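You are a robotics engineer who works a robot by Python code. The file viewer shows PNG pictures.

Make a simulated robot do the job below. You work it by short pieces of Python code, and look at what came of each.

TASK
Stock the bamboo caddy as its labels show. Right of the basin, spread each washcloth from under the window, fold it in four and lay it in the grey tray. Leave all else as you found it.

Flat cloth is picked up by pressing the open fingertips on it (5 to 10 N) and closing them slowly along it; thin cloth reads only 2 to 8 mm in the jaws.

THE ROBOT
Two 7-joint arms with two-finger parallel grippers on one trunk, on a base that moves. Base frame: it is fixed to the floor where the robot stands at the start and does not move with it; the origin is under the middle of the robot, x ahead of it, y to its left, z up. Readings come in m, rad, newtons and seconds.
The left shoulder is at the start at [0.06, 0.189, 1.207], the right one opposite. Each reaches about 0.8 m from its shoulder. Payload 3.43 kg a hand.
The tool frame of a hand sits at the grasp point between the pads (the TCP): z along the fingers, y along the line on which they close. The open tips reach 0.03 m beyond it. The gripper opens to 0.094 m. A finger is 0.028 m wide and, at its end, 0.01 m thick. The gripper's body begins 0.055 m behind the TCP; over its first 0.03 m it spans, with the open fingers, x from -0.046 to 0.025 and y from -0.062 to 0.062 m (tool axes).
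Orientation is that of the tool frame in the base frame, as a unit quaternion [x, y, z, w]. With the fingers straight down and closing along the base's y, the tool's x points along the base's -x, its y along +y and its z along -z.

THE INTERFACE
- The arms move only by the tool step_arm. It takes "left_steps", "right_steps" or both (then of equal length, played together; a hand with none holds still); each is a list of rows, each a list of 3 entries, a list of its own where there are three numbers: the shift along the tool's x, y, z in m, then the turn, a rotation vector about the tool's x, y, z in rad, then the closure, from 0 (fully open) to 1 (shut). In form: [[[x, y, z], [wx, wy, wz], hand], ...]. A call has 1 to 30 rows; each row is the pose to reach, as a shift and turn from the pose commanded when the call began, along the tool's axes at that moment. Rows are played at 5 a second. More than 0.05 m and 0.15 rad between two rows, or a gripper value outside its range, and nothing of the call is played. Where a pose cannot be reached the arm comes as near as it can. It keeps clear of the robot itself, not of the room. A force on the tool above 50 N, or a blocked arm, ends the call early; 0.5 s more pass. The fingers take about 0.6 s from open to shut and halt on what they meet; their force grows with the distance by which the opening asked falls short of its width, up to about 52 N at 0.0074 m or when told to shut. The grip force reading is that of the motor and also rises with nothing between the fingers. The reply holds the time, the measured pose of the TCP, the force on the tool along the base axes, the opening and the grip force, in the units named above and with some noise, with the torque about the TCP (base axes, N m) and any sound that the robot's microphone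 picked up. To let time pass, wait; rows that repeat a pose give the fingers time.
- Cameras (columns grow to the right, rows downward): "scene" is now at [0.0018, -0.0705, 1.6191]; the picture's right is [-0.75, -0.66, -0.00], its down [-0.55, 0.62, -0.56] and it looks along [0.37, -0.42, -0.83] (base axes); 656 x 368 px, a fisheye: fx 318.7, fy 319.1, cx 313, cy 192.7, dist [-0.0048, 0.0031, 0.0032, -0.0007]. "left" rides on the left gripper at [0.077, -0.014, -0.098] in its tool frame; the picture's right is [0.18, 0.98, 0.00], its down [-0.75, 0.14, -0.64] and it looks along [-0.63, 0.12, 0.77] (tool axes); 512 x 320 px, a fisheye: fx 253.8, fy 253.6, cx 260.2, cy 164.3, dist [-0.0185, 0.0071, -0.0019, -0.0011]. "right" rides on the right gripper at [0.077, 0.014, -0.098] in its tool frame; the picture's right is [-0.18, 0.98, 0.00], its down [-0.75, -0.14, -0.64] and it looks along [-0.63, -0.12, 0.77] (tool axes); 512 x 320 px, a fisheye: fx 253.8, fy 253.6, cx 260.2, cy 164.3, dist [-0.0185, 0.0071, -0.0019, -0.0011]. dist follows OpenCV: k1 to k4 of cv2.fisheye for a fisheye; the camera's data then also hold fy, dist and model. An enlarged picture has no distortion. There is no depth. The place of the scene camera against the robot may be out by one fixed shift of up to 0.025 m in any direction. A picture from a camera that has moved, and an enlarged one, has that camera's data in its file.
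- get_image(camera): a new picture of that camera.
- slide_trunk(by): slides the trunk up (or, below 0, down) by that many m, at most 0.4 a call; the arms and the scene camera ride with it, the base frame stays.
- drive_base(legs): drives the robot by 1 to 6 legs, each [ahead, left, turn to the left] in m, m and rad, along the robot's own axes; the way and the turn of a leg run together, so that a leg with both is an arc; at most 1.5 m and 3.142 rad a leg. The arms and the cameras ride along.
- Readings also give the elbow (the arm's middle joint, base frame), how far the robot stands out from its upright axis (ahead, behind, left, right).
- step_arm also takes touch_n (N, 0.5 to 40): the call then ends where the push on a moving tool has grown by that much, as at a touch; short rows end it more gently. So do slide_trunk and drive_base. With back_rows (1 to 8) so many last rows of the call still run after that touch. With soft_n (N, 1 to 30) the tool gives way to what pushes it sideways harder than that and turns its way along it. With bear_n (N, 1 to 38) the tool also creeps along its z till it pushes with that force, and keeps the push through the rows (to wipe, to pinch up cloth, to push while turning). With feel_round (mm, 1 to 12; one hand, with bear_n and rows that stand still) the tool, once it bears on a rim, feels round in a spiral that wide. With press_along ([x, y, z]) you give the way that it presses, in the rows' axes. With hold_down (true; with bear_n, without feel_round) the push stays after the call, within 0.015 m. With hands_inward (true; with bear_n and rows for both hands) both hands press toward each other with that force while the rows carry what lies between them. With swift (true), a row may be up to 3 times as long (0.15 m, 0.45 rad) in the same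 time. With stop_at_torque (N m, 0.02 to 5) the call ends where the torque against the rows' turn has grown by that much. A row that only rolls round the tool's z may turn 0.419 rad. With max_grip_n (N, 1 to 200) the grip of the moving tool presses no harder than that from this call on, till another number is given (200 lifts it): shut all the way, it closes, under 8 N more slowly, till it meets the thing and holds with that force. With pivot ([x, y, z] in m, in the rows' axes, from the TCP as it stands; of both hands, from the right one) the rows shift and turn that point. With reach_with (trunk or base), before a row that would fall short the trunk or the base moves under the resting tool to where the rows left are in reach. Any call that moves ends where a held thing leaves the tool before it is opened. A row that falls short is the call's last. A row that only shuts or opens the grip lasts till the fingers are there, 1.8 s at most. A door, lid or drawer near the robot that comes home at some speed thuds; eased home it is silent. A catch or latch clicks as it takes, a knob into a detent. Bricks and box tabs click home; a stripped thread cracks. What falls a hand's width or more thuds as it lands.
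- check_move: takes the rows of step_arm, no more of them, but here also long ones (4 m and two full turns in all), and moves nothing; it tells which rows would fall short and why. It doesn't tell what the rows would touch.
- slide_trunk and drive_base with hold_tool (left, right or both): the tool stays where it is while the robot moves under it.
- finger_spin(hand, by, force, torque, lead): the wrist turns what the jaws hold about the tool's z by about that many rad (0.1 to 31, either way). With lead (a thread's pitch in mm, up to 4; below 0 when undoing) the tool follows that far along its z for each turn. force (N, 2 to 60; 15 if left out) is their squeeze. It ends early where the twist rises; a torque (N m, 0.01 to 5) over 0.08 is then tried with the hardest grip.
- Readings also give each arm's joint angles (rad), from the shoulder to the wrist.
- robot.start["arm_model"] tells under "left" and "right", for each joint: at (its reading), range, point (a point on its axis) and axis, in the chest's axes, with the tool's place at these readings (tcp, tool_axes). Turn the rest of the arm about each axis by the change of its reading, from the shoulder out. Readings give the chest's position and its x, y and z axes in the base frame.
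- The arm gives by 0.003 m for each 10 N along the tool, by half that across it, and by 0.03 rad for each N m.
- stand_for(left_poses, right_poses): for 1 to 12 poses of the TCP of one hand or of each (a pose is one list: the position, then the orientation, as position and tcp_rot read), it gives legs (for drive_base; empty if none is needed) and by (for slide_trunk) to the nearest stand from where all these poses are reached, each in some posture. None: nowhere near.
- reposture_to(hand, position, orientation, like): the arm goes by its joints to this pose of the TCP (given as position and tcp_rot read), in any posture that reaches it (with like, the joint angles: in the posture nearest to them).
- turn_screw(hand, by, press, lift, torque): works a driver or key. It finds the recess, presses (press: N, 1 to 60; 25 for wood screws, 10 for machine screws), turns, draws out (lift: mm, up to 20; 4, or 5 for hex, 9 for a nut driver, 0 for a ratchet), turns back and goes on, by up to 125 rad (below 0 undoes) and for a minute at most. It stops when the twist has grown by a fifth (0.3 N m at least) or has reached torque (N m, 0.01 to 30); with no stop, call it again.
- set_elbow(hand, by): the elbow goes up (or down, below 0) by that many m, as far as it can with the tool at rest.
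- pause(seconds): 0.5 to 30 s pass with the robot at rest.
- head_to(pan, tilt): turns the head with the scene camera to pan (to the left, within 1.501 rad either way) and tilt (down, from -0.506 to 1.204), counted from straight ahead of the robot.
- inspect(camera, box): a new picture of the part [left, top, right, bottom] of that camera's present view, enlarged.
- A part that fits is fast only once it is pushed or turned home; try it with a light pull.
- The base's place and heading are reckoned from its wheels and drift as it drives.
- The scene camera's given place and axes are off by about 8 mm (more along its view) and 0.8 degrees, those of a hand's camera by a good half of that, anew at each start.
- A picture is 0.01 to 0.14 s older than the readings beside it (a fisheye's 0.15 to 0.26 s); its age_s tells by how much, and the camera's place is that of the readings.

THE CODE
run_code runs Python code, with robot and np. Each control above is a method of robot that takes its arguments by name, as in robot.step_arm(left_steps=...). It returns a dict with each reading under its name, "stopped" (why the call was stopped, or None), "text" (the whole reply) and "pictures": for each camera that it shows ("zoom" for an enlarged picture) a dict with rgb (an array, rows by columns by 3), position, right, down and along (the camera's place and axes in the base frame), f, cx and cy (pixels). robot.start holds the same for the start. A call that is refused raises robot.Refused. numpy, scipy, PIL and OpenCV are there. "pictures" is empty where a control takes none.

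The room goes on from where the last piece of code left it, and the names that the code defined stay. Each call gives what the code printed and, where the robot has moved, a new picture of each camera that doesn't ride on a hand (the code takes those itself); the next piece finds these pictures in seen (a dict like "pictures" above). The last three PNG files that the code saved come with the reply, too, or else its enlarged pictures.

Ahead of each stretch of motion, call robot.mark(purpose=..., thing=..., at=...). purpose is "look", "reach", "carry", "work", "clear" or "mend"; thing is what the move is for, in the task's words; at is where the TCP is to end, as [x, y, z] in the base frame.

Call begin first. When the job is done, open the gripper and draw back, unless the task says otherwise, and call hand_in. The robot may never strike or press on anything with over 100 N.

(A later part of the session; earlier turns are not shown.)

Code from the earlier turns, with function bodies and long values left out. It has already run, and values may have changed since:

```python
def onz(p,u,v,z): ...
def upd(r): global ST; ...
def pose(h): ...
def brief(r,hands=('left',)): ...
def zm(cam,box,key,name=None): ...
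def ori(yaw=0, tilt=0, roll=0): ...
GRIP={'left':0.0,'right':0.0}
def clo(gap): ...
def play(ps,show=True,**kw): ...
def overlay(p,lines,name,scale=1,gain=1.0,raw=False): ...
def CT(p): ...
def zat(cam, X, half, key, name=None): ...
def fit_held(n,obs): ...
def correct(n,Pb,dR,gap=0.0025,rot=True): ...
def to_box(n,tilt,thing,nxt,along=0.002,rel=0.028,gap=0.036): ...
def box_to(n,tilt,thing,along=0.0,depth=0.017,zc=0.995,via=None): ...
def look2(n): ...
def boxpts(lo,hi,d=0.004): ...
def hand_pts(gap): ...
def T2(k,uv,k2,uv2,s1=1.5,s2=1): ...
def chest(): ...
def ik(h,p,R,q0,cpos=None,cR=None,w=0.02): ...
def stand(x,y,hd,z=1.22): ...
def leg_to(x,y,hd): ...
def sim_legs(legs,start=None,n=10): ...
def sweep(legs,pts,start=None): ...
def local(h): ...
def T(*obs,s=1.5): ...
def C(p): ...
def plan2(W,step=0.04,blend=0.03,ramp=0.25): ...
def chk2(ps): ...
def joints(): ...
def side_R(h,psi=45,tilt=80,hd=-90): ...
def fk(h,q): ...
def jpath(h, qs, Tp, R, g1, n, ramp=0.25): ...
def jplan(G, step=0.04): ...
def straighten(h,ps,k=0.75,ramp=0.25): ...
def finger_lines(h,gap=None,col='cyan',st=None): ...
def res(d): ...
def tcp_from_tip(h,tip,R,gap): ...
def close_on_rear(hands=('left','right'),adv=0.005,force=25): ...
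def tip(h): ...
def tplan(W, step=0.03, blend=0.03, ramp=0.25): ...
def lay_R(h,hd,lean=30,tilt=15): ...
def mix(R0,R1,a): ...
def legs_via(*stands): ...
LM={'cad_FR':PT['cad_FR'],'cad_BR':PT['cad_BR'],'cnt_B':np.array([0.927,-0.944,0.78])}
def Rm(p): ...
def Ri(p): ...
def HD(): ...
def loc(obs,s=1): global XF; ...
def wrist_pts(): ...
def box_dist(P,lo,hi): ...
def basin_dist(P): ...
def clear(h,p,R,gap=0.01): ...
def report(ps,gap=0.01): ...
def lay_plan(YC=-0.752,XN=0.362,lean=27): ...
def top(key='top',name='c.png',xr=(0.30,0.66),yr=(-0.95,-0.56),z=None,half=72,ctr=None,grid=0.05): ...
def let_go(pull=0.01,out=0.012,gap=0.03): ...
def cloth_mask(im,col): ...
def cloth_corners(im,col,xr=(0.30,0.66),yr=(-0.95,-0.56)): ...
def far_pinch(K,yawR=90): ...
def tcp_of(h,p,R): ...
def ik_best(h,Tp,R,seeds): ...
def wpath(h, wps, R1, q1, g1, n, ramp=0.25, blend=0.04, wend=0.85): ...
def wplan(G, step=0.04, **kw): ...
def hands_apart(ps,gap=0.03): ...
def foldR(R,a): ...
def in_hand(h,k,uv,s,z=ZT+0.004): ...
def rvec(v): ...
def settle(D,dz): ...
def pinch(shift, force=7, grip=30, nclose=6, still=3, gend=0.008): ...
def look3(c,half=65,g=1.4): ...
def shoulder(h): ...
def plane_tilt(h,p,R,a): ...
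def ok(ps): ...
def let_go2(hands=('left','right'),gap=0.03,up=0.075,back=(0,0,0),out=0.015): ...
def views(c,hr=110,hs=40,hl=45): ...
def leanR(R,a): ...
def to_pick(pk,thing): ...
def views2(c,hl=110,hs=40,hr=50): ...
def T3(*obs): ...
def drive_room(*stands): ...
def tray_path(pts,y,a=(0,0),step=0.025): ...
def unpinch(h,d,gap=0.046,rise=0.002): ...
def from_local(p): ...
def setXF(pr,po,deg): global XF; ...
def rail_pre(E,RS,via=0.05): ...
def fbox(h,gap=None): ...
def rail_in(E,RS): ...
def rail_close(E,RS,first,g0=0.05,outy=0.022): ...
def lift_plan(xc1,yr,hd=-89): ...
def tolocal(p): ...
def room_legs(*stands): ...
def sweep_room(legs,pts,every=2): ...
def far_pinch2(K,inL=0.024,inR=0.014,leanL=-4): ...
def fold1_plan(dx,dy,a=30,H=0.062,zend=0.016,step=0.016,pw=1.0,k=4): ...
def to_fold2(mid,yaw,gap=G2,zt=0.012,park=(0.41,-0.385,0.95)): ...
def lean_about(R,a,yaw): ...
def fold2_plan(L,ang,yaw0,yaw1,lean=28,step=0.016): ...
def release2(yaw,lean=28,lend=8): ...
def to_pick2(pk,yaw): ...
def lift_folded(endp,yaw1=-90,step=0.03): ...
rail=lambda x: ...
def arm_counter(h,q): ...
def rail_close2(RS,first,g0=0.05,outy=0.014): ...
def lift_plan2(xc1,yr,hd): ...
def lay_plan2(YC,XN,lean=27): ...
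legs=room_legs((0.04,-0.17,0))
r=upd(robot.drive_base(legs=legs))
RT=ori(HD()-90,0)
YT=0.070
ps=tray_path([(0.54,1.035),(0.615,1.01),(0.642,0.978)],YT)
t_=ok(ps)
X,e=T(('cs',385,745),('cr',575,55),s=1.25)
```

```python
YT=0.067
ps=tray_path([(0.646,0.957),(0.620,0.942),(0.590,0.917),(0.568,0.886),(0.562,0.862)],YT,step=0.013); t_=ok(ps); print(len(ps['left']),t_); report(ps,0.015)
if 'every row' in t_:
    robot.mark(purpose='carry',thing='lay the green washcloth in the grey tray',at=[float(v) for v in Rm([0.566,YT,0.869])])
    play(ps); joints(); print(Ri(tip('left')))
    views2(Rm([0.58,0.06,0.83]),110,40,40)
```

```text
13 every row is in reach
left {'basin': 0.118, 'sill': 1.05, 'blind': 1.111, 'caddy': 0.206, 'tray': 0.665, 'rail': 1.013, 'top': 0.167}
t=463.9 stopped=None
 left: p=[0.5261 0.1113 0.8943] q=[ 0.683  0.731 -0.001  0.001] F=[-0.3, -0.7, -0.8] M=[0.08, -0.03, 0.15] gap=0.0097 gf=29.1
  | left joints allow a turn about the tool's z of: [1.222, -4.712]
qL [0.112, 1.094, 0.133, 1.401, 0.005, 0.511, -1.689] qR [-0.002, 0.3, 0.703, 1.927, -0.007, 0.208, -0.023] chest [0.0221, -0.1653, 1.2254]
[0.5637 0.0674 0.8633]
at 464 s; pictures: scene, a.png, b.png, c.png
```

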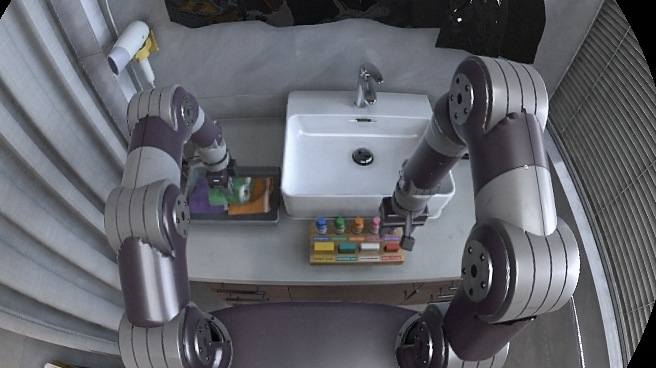

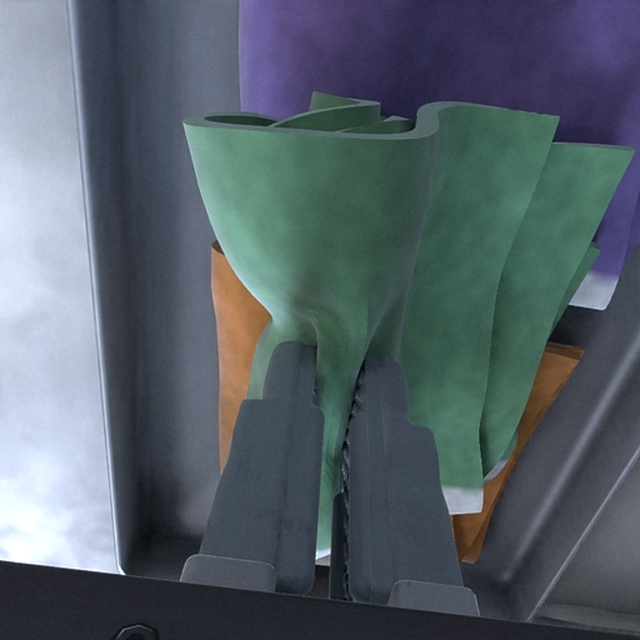

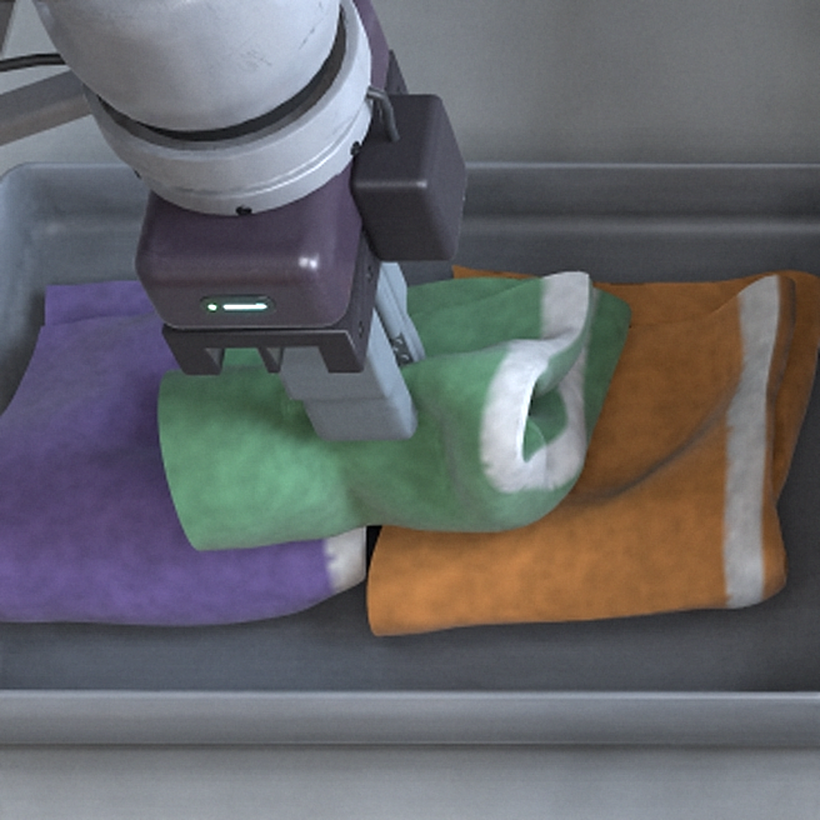

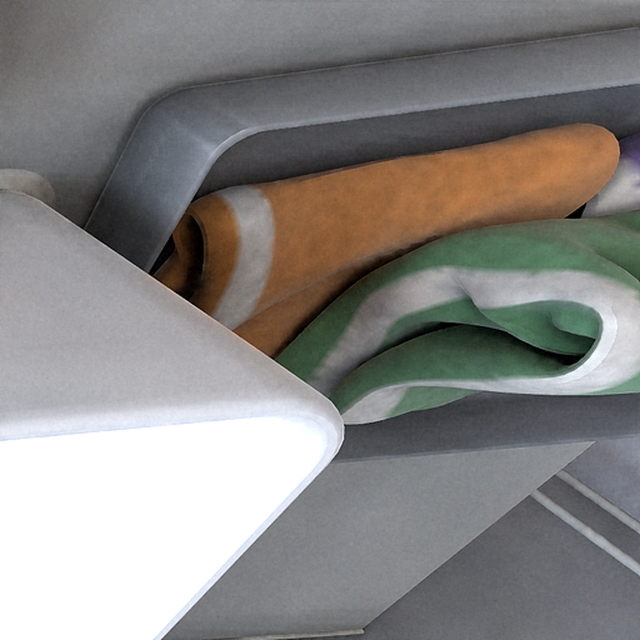

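```python
X=onz(C('cl'),370/1.25,115/1.25,0.84)
zat('left',X,45,'cl2'); overlay('cl2',[],'a.png',1.75,1.8)
zat('left',tip('left')+rvec([0.04,0.03,-0.03]),70,'cl3'); overlay('cl3',[],'b.png',1.75,1.6)
for z in(0.815,0.825,0.84): print(z,np.round(Ri(onz(C('cl'),312/1.25,93/1.25,z)),3),np.round(Ri(onz(C('cl'),598/1.25,243/1.25,z)),3),np.round(Ri(onz(C('cl'),633/1.25,148/1.25,z)),3))
```

```text
0.815 [0.548 0.124 0.815] [0.637 0.104 0.815] [0.634 0.129 0.815]
0.825 [0.549 0.125 0.825] [0.632 0.107 0.825] [0.63  0.129 0.825]
0.84 [0.549 0.127 0.84 ] [0.625 0.11  0.84 ] [0.623 0.131 0.84 ]
at 464 s; pictures: a.png, b.png
```

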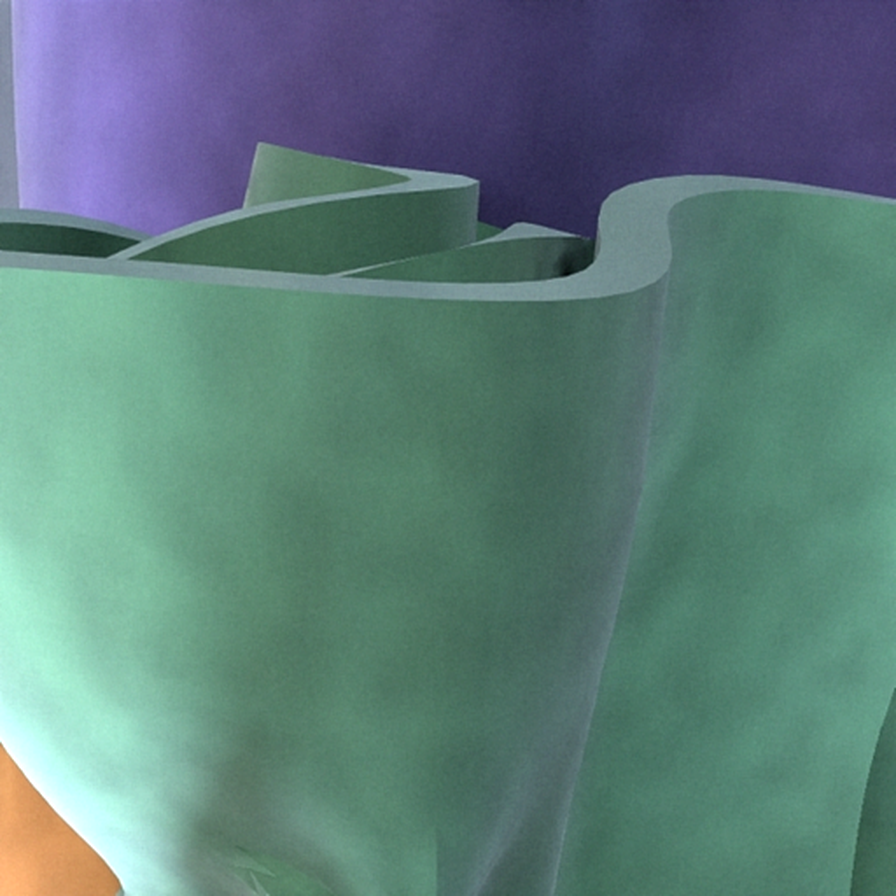

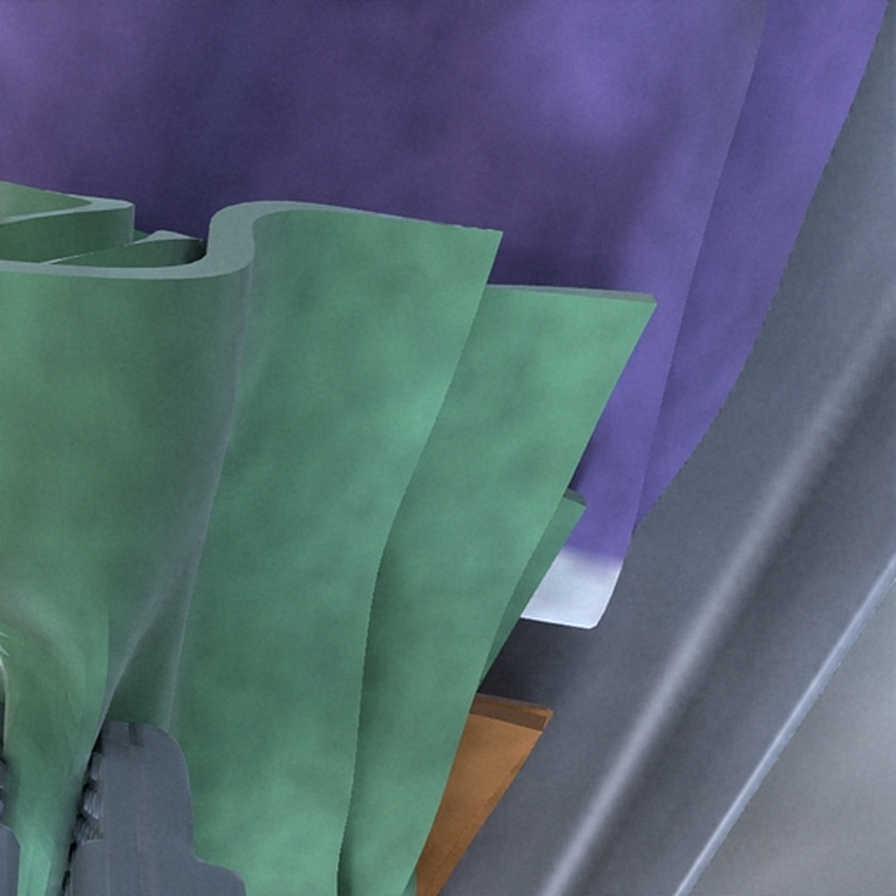

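```python
print(np.round(Ri(onz(C('cs'),628/1.25,300/1.25,0.815)),3),np.round(Ri(onz(C('cs'),588/1.25,275/1.25,0.835)),3))
t,R=pose('left')
rows=[(t+rvec(d),R,1.0) for d in([-0.006,-0.003,0.001],[-0.016,-0.008,0.001],[-0.025,-0.013,-0.001],[-0.029,-0.015,-0.003])]
robot.mark(purpose='work',thing='lay the green washcloth flat in the grey tray',at=[float(v) for v in rows[-1][0]])
play({'left':rows}); print(Ri(tip('left')))
views2(Rm([0.57,0.06,0.83]),110,40,40)
```

```text
[0.631 0.006 0.815] [0.627 0.015 0.835]
t=465.2 stopped=None
 left: p=[0.4989 0.0936 0.8912] q=[0.683 0.731 0.    0.001] F=[-0.4, -0.5, -0.7] M=[0.06, -0.08, 0.17] gap=0.0097 gf=29.6
  | left joints allow a turn about the tool's z of: [1.222, -4.538]
[0.5354 0.0516 0.8602]
at 465 s; pictures: scene, a.png, b.png, c.png
```

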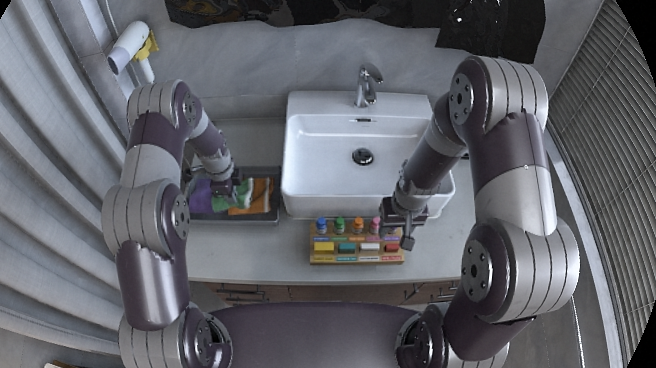

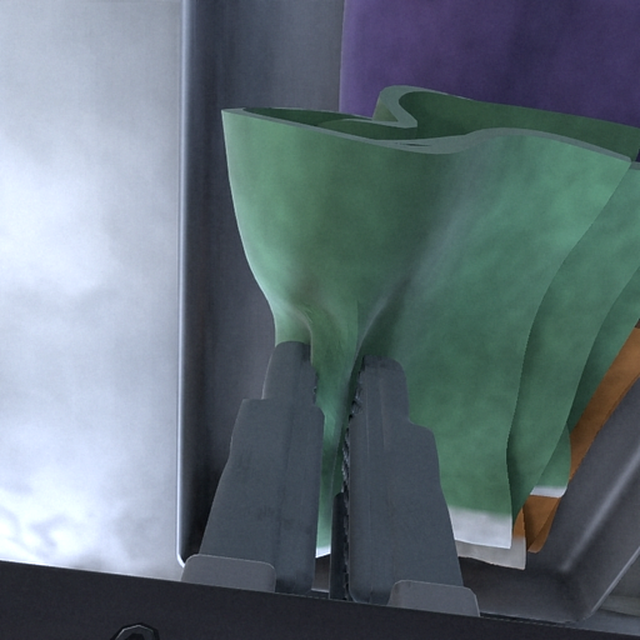

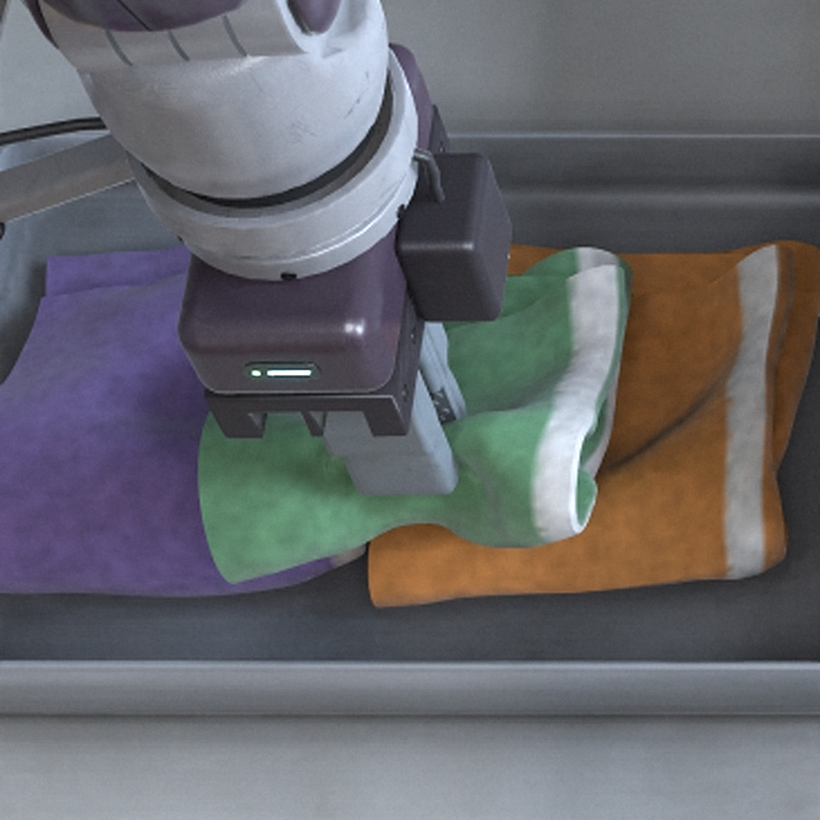

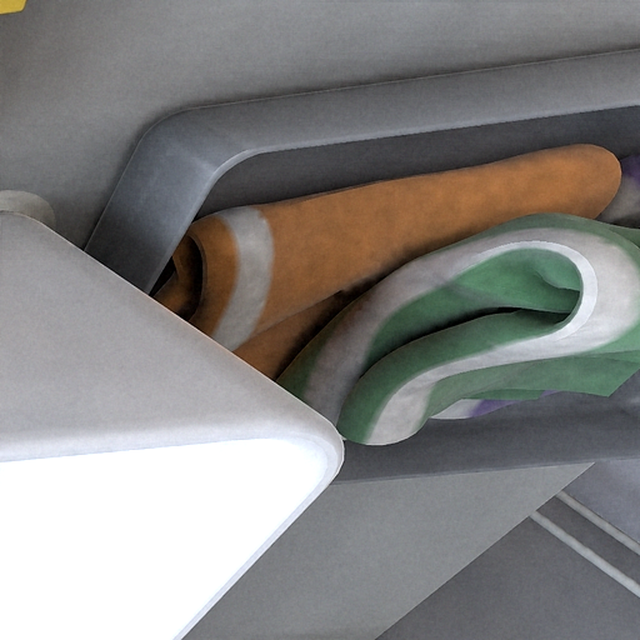

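```python
t,R=pose('left')
rows=[(t+rvec(d),R,1.0) for d in([0.005,0,0.0],[0.013,0.001,-0.003],[0.020,0.002,-0.008],[0.024,0.002,-0.013],[0.025,0.002,-0.016])]
robot.mark(purpose='carry',thing='lay the green washcloth in the grey tray',at=[float(v) for v in rows[-1][0]])
play({'left':rows},touch_n=3); print(Ri(tip('left')))
zat('left',tip('left')+rvec([0.015,0.02,-0.02]),125,'cl'); overlay('cl',[],'a.png',1.5,1.5)
zat('scene',Rm([0.57,0.06,0.83]),40,'cs'); overlay('cs',[],'b.png',1.25,1.4)
zat('right',Rm([0.57,0.04,0.83]),40,'cr'); overlay('cr',[],'c.png',1.25,1.4)
```

```text
t=466.9 stopped=None
 left: p=[0.5231 0.0977 0.8753] q=[ 0.683  0.731 -0.001  0.001] F=[-0.5, -0.6, 0.1] M=[0.05, 0.0, 0.16] gap=0.0097 gf=29.6
  | left joints allow a turn about the tool's z of: [1.222, -4.538]
[0.5598 0.0541 0.8443]
at 467 s; pictures: scene, a.png, b.png, c.png
```

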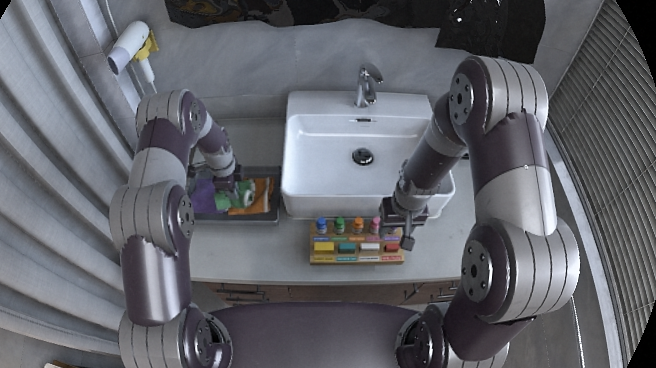

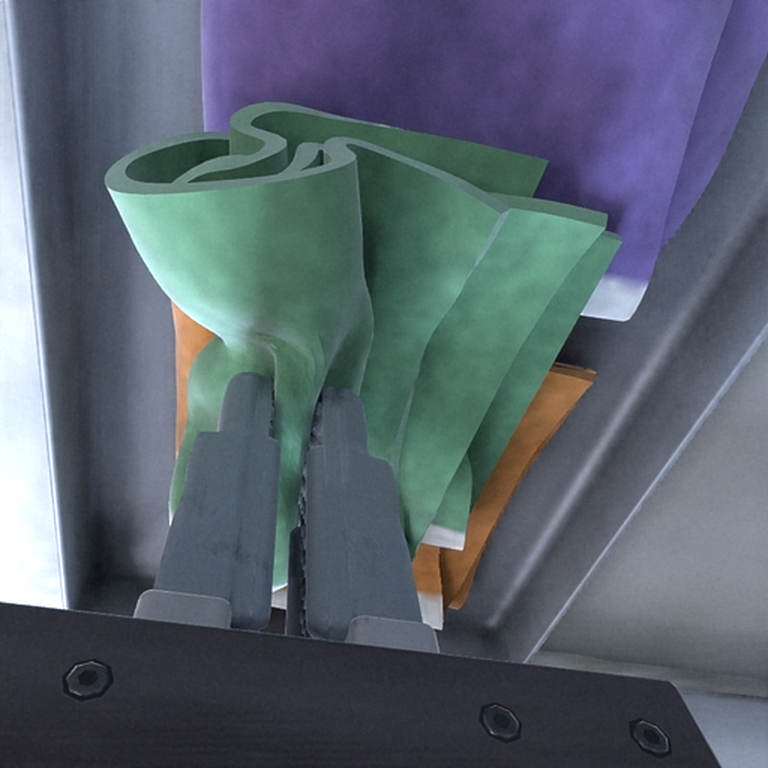

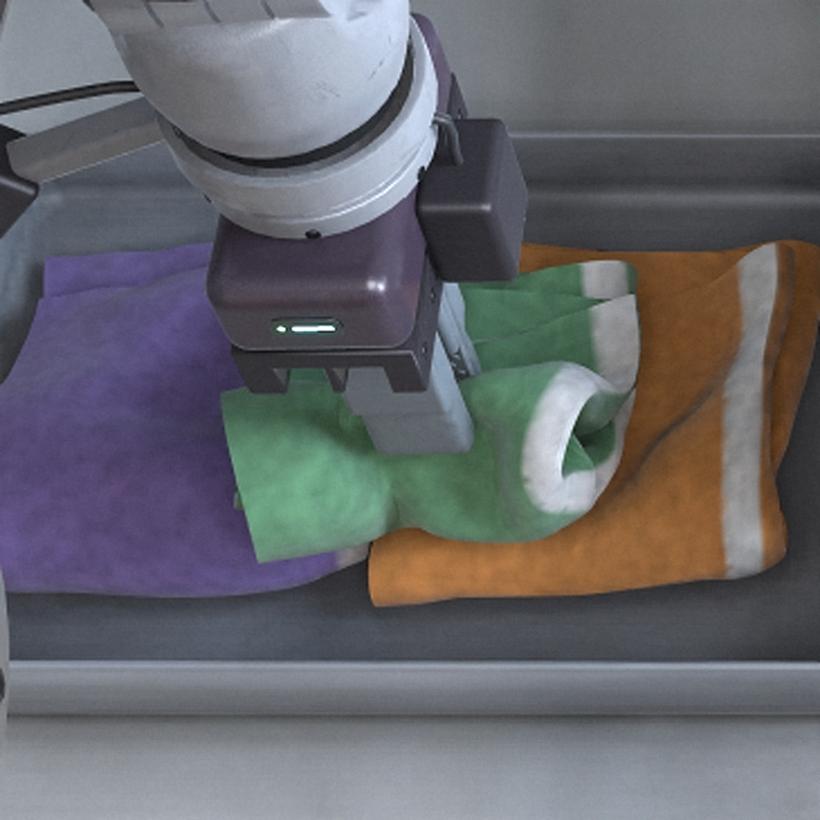

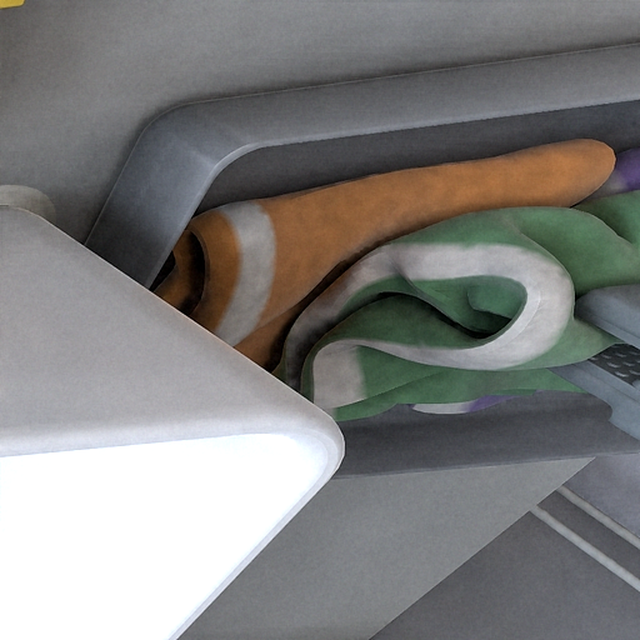

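```python
t,R=pose('left')
rows=unpinch('left',[-1,0,0],gap=0.05,rise=0.002)
e=rows[-1][0]; rows+=[(e+rvec([-0.012,0.0,0.022]),R,rows[-1][2]),(e+rvec([-0.028,0.0,0.036]),R,rows[-1][2]),(e+rvec([-0.036,0.0,0.04]),R,rows[-1][2])]
ps={'left':rows}; print(ok(ps)); report(ps,0.05)
robot.mark(purpose='clear',thing='green washcloth',at=[float(v) for v in rows[-1][0]])
play(ps); print(Ri(tip('left')))
zat('left',Rm([0.58,0.07,0.82]),100,'cl'); overlay('cl',[],'a.png',1.75,1.5)
zat('scene',Rm([0.58,0.06,0.81]),45,'cs'); overlay('cs',[],'b.png',1.25,1.4)
zat('right',Rm([0.56,0.04,0.82]),40,'cr'); overlay('cr',[],'c.png',1.5,1.5)
```

```text
every row is in reach
left {'basin': 0.101, 'sill': 1.037, 'blind': 1.098, 'caddy': 0.185, 'tray': 0.651, 'rail': 0.994, 'top': 0.15}
t=469.6 stopped=None
 left: p=[0.4675 0.0935 0.9678] q=[ 0.682  0.731  0.002 -0.002] F=[-0.2, -0.6, -0.7] M=[0.07, -0.02, 0.0] gap=0.0499 gf=0.0
  | left joints allow a turn about the tool's z of: [1.222, -4.538]
[0.504  0.0538 0.9368]
at 470 s; pictures: scene, a.png, b.png, c.png
```

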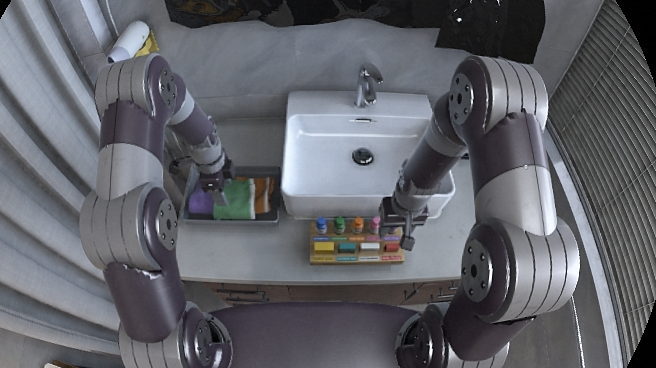

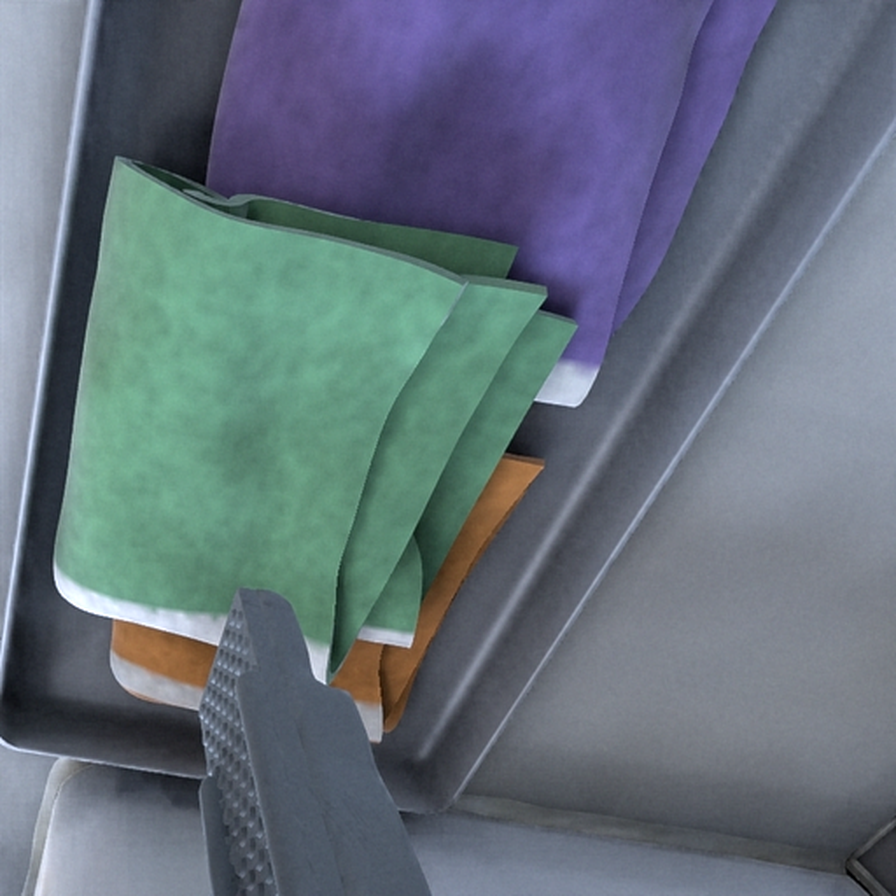

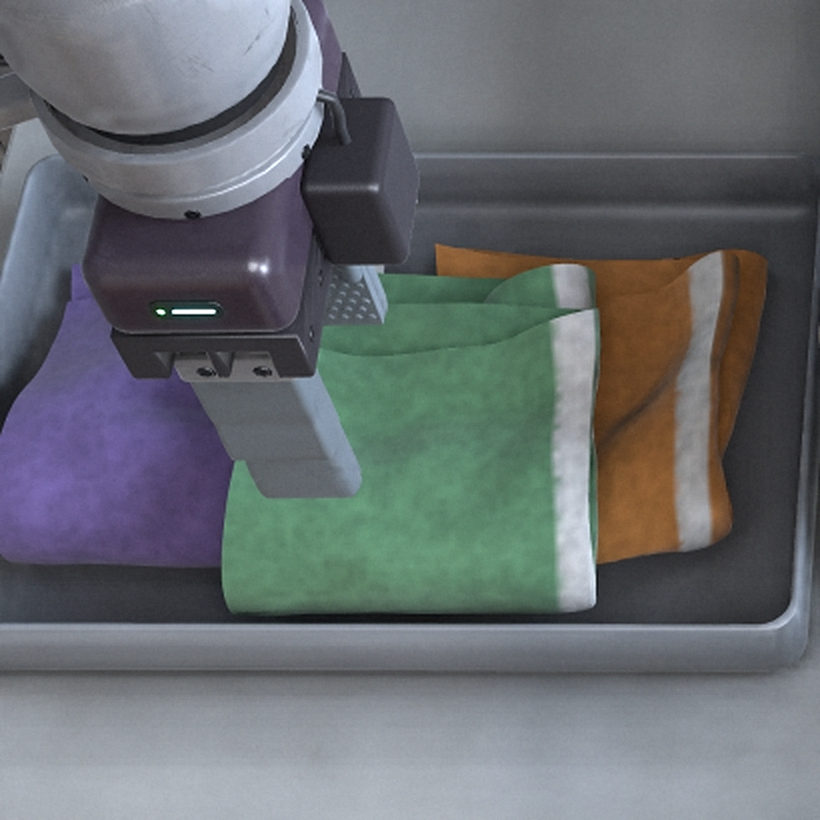

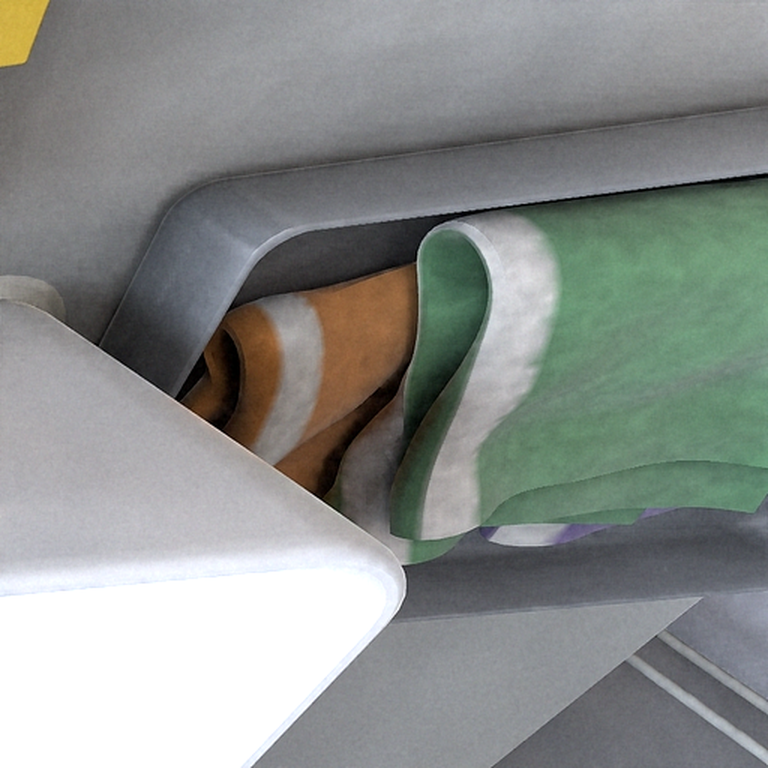

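```python
zat('right',Rm([0.58,0.10,0.83]),30,'cr2'); overlay('cr2',[],'a.png',1.5,1.6)
for n,a,b in(('second',(545,292),(755,512)),('third',(577,324),(635,522))):
    X,e=T3(('cl',*a,1.75),('cr',*b,1.5)); print(n,np.round(Ri(X),4),e)
X,e=T3(('cl',330,683,1.75),('cr',415,540,1.5),('cs',598,310,1.25)); print('top right',np.round(Ri(X),4),e)
X,e=T3(('cl',411,646,1.75),('cr',413,563,1.5),('cs',585,268,1.25)); print('lower right',np.round(Ri(X),4),e)
X,e=T3(('cl',56,572,1.75),('cr',462,220,1.5),('cs',592,604,1.25)); print('nose right',np.round(Ri(X),4),e)
X,e=T3(('cl',116,158,1.75),('cs',230,610,1.25)); print('nose left',np.round(Ri(X),4),e)
for n,a,z in(('top',(465,285),0.84),('bottom',(516,247),0.815)): print(n,np.round(Ri(onz(C('cl'),a[0]/1.75,a[1]/1.75,z)),4))
```

```text
second [0.6085 0.1133 0.839 ] [0.0006, 0.0006]
third [0.6285 0.1073 0.8235] [0.0012, 0.0012]
top right [ 0.5948 -0.0041  0.8472] [0.0011, 0.0016, 0.0021]
lower right [0.6168 0.0086 0.8408] [0.0041, 0.0052, 0.007]
nose right [ 0.5022 -0.0041  0.8024] [0.0009, 0.0014, 0.0021]
nose left [0.4999 0.1169 0.8076] [0.0002, 0.0002]
top [0.5886 0.1106 0.84  ]
bottom [0.6083 0.1196 0.815 ]
at 470 s; pictures: a.png
```

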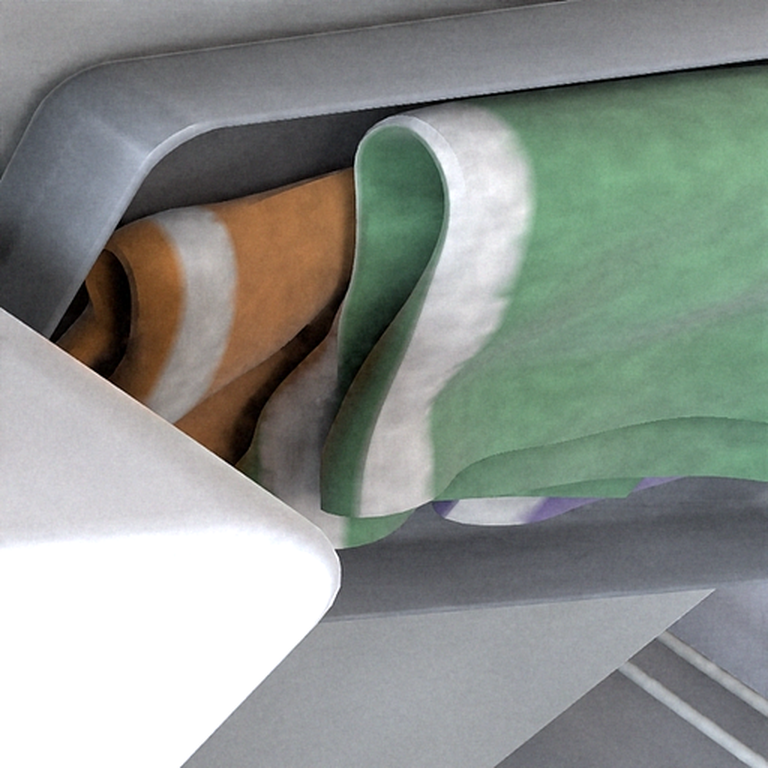

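```python
for uv in((375,440),(345,540),(420,345)): print('top edge',np.round(Ri(onz(C('cl'),uv[0]/1.75,uv[1]/1.75,0.843)),4))
for uv in((460,440),(400,560)): print('2nd edge',np.round(Ri(onz(C('cl'),uv[0]/1.75,uv[1]/1.75,0.835)),4))
ps=tplan({'left':[(Rm([0.545,0.054,0.90]),RT,clo(0.036)),(Rm([0.552,0.054,0.865]),RT,clo(0.036))]},step=0.02)
robot.mark(purpose='mend',thing='even out the folded green washcloth',at=[float(v) for v in ps['left'][-1][0]-[0,0,0.04]])
play(ps); print(Ri(tip('left')))
zat('left',tip('left')+rvec([0.015,0.015,-0.02]),125,'cl'); overlay('cl',fbox('left'),'a.png',1.75,1.5)
zat('right',Rm([0.56,0.04,0.83]),32,'cr'); overlay('cr',[],'b.png',1.5,1.5)
```

```text
top edge [0.5805 0.072  0.843 ]
top edge [0.5832 0.0432 0.843 ]
top edge [0.5823 0.0963 0.843 ]
2nd edge [0.6072 0.0747 0.835 ]
2nd edge [0.6058 0.0373 0.835 ]
t=471.0 stopped=None
 left: p=[0.5153 0.0965 0.8955] q=[ 0.684  0.73  -0.001  0.002] F=[-0.3, -0.5, -0.5] M=[0.07, -0.05, 0.01] gap=0.0359 gf=0.0
  | left joints allow a turn about the tool's z of: [1.222, -4.538]
[0.552  0.0533 0.8645]
at 471 s; pictures: scene, a.png, b.png
```

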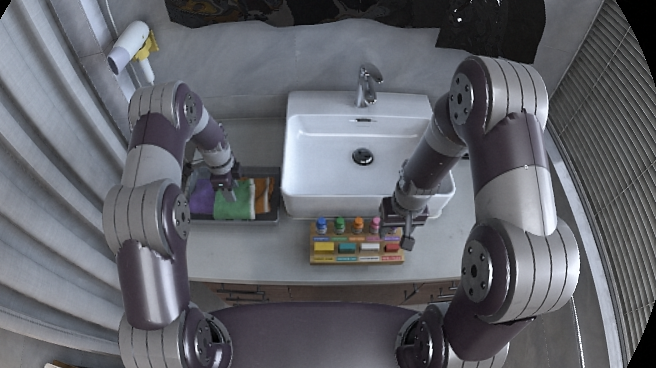

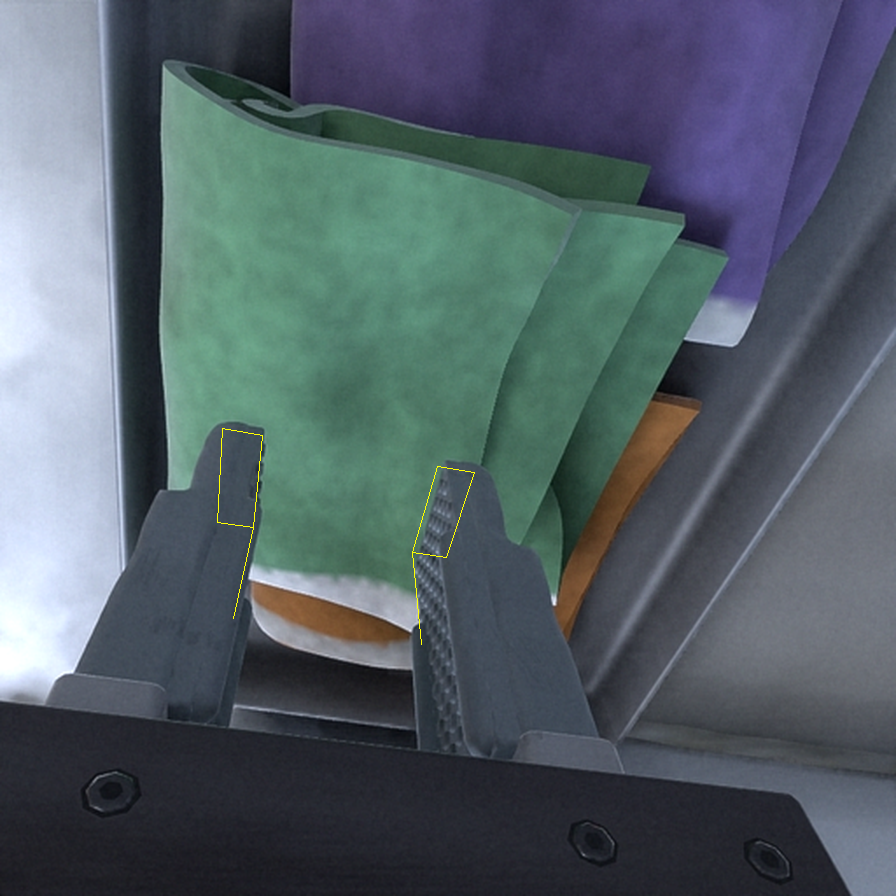

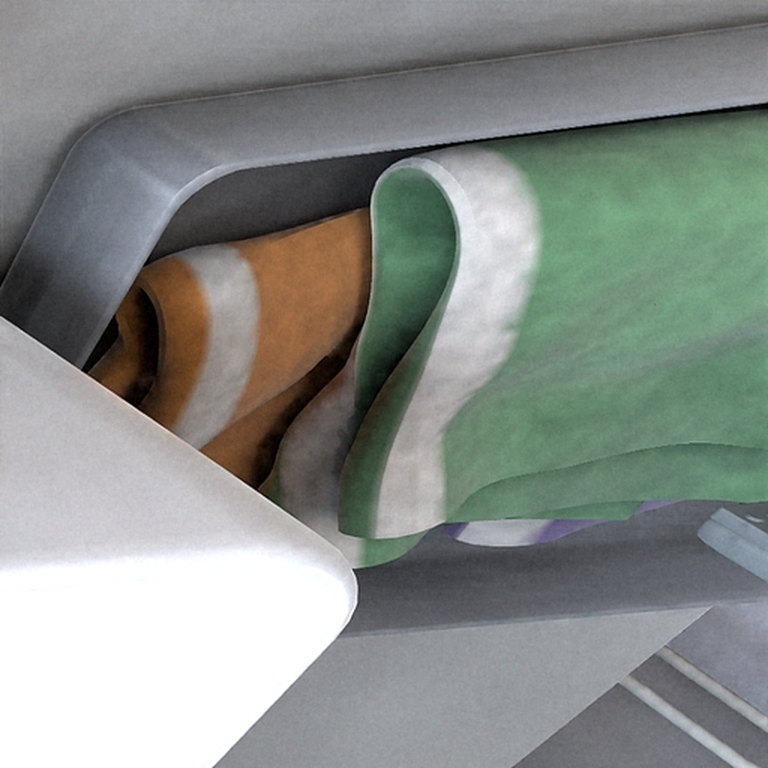

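```python
t,R=pose('left'); g=GRIP['left']
play({'left':[(t+rvec([-0.0005,0,-z]),R,g) for z in(0.01,0.02,0.028,0.035,0.041,0.046,0.05)]},touch_n=3); print(Ri(tip('left')))
zat('left',tip('left')+rvec([0.015,0.015,0.0]),125,'cl'); overlay('cl',[],'a.png',1.75,1.5)
zat('right',Rm([0.56,0.04,0.83]),32,'cr'); overlay('cr',[],'b.png',1.5,1.5)
```

```text
t=473.9 stopped=stopped in row 7 (left hand): the force on the tool changed by as much as was asked; the commanded pose now lies on the row's line, as far along as the tool got
 left: p=[0.5147 0.0971 0.8477] q=[0.684 0.73  0.    0.003] F=[-0.4, -0.2, 2.1] M=[0.01, -0.09, 0.01] gap=0.0359 gf=0.0
  | left joints allow a turn about the tool's z of: [1.222, -4.538] | stopped in row 7 (left hand): the force on the tool changed by as much as was asked; the commanded pose now lies on the row's line, as far along as the tool got
[0.5515 0.054  0.8167]
at 474 s; pictures: scene, a.png, b.png
```

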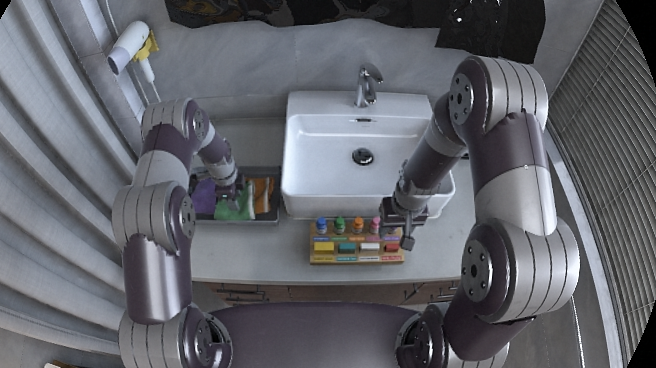

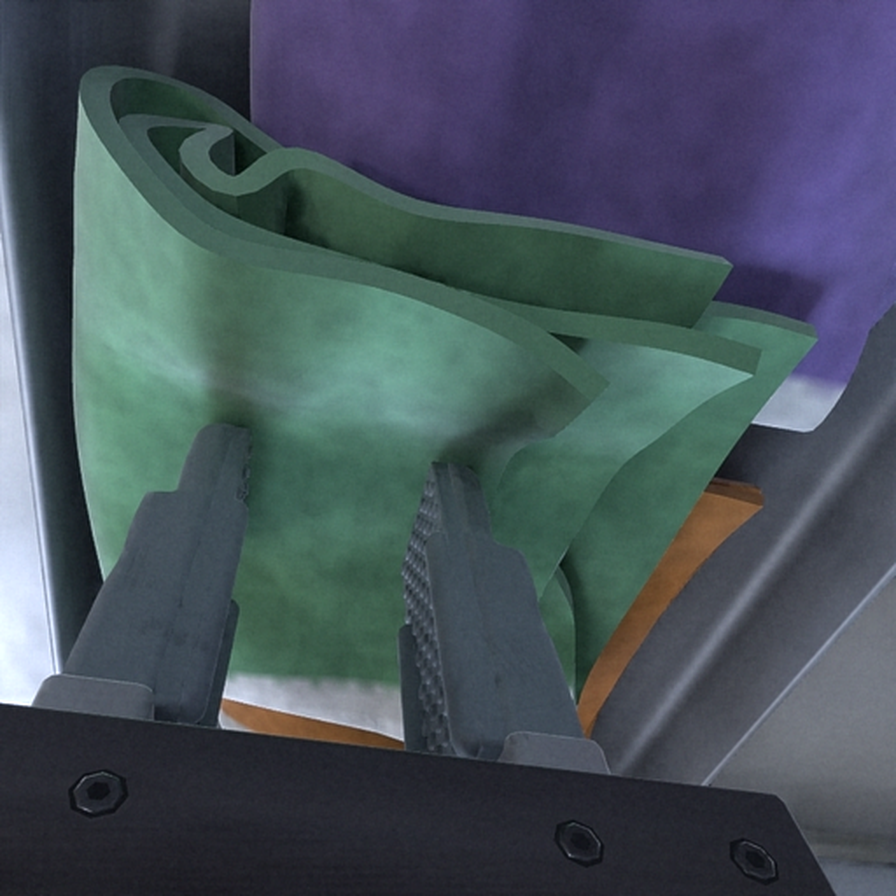

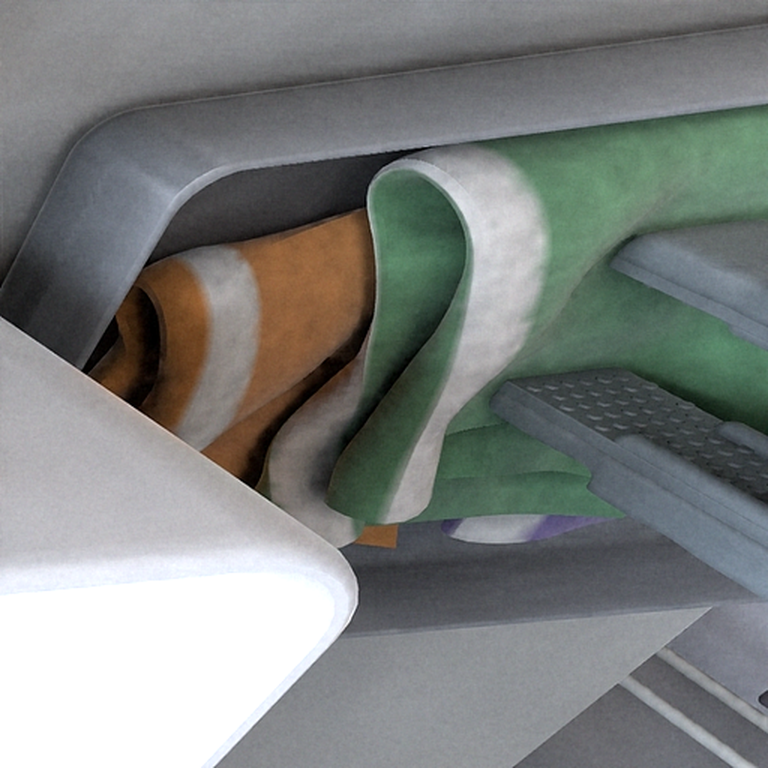

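```python
t,R=pose('left'); g0=0.036
rows=[(t,R,clo(g0))]*2
for g in(0.0325,0.029,0.0255,0.022,0.0185,0.015,0.015): rows.append((t+rvec([1,0,0])*(g0-g)/2,R,clo(g)))
robot.mark(purpose='mend',thing='even out the folded green washcloth',at=[float(v) for v in t+rvec([0.021,0,0])])
play({'left':rows},bear_n=4,max_grip_n=15); print(Ri(tip('left')))
zat('left',tip('left')+rvec([0.01,0.015,0.0]),125,'cl'); overlay('cl',[],'a.png',1.75,1.5)
zat('right',Rm([0.56,0.04,0.83]),32,'cr'); overlay('cr',[],'b.png',1.5,1.5)
zat('scene',Rm([0.58,0.06,0.81]),45,'cs'); overlay('cs',[],'c.png',1.25,1.4)
```

```text
t=476.2 stopped=None
 left: p=[0.5253 0.0972 0.8457] q=[ 0.684  0.73  -0.003  0.   ] F=[-1.6, -0.5, 3.2] M=[0.05, -0.02, 0.01] gap=0.0137 gf=1.8
  | left joints allow a turn about the tool's z of: [1.222, -4.538]
[0.5618 0.0534 0.8147]
at 476 s; pictures: scene, a.png, b.png, c.png
```

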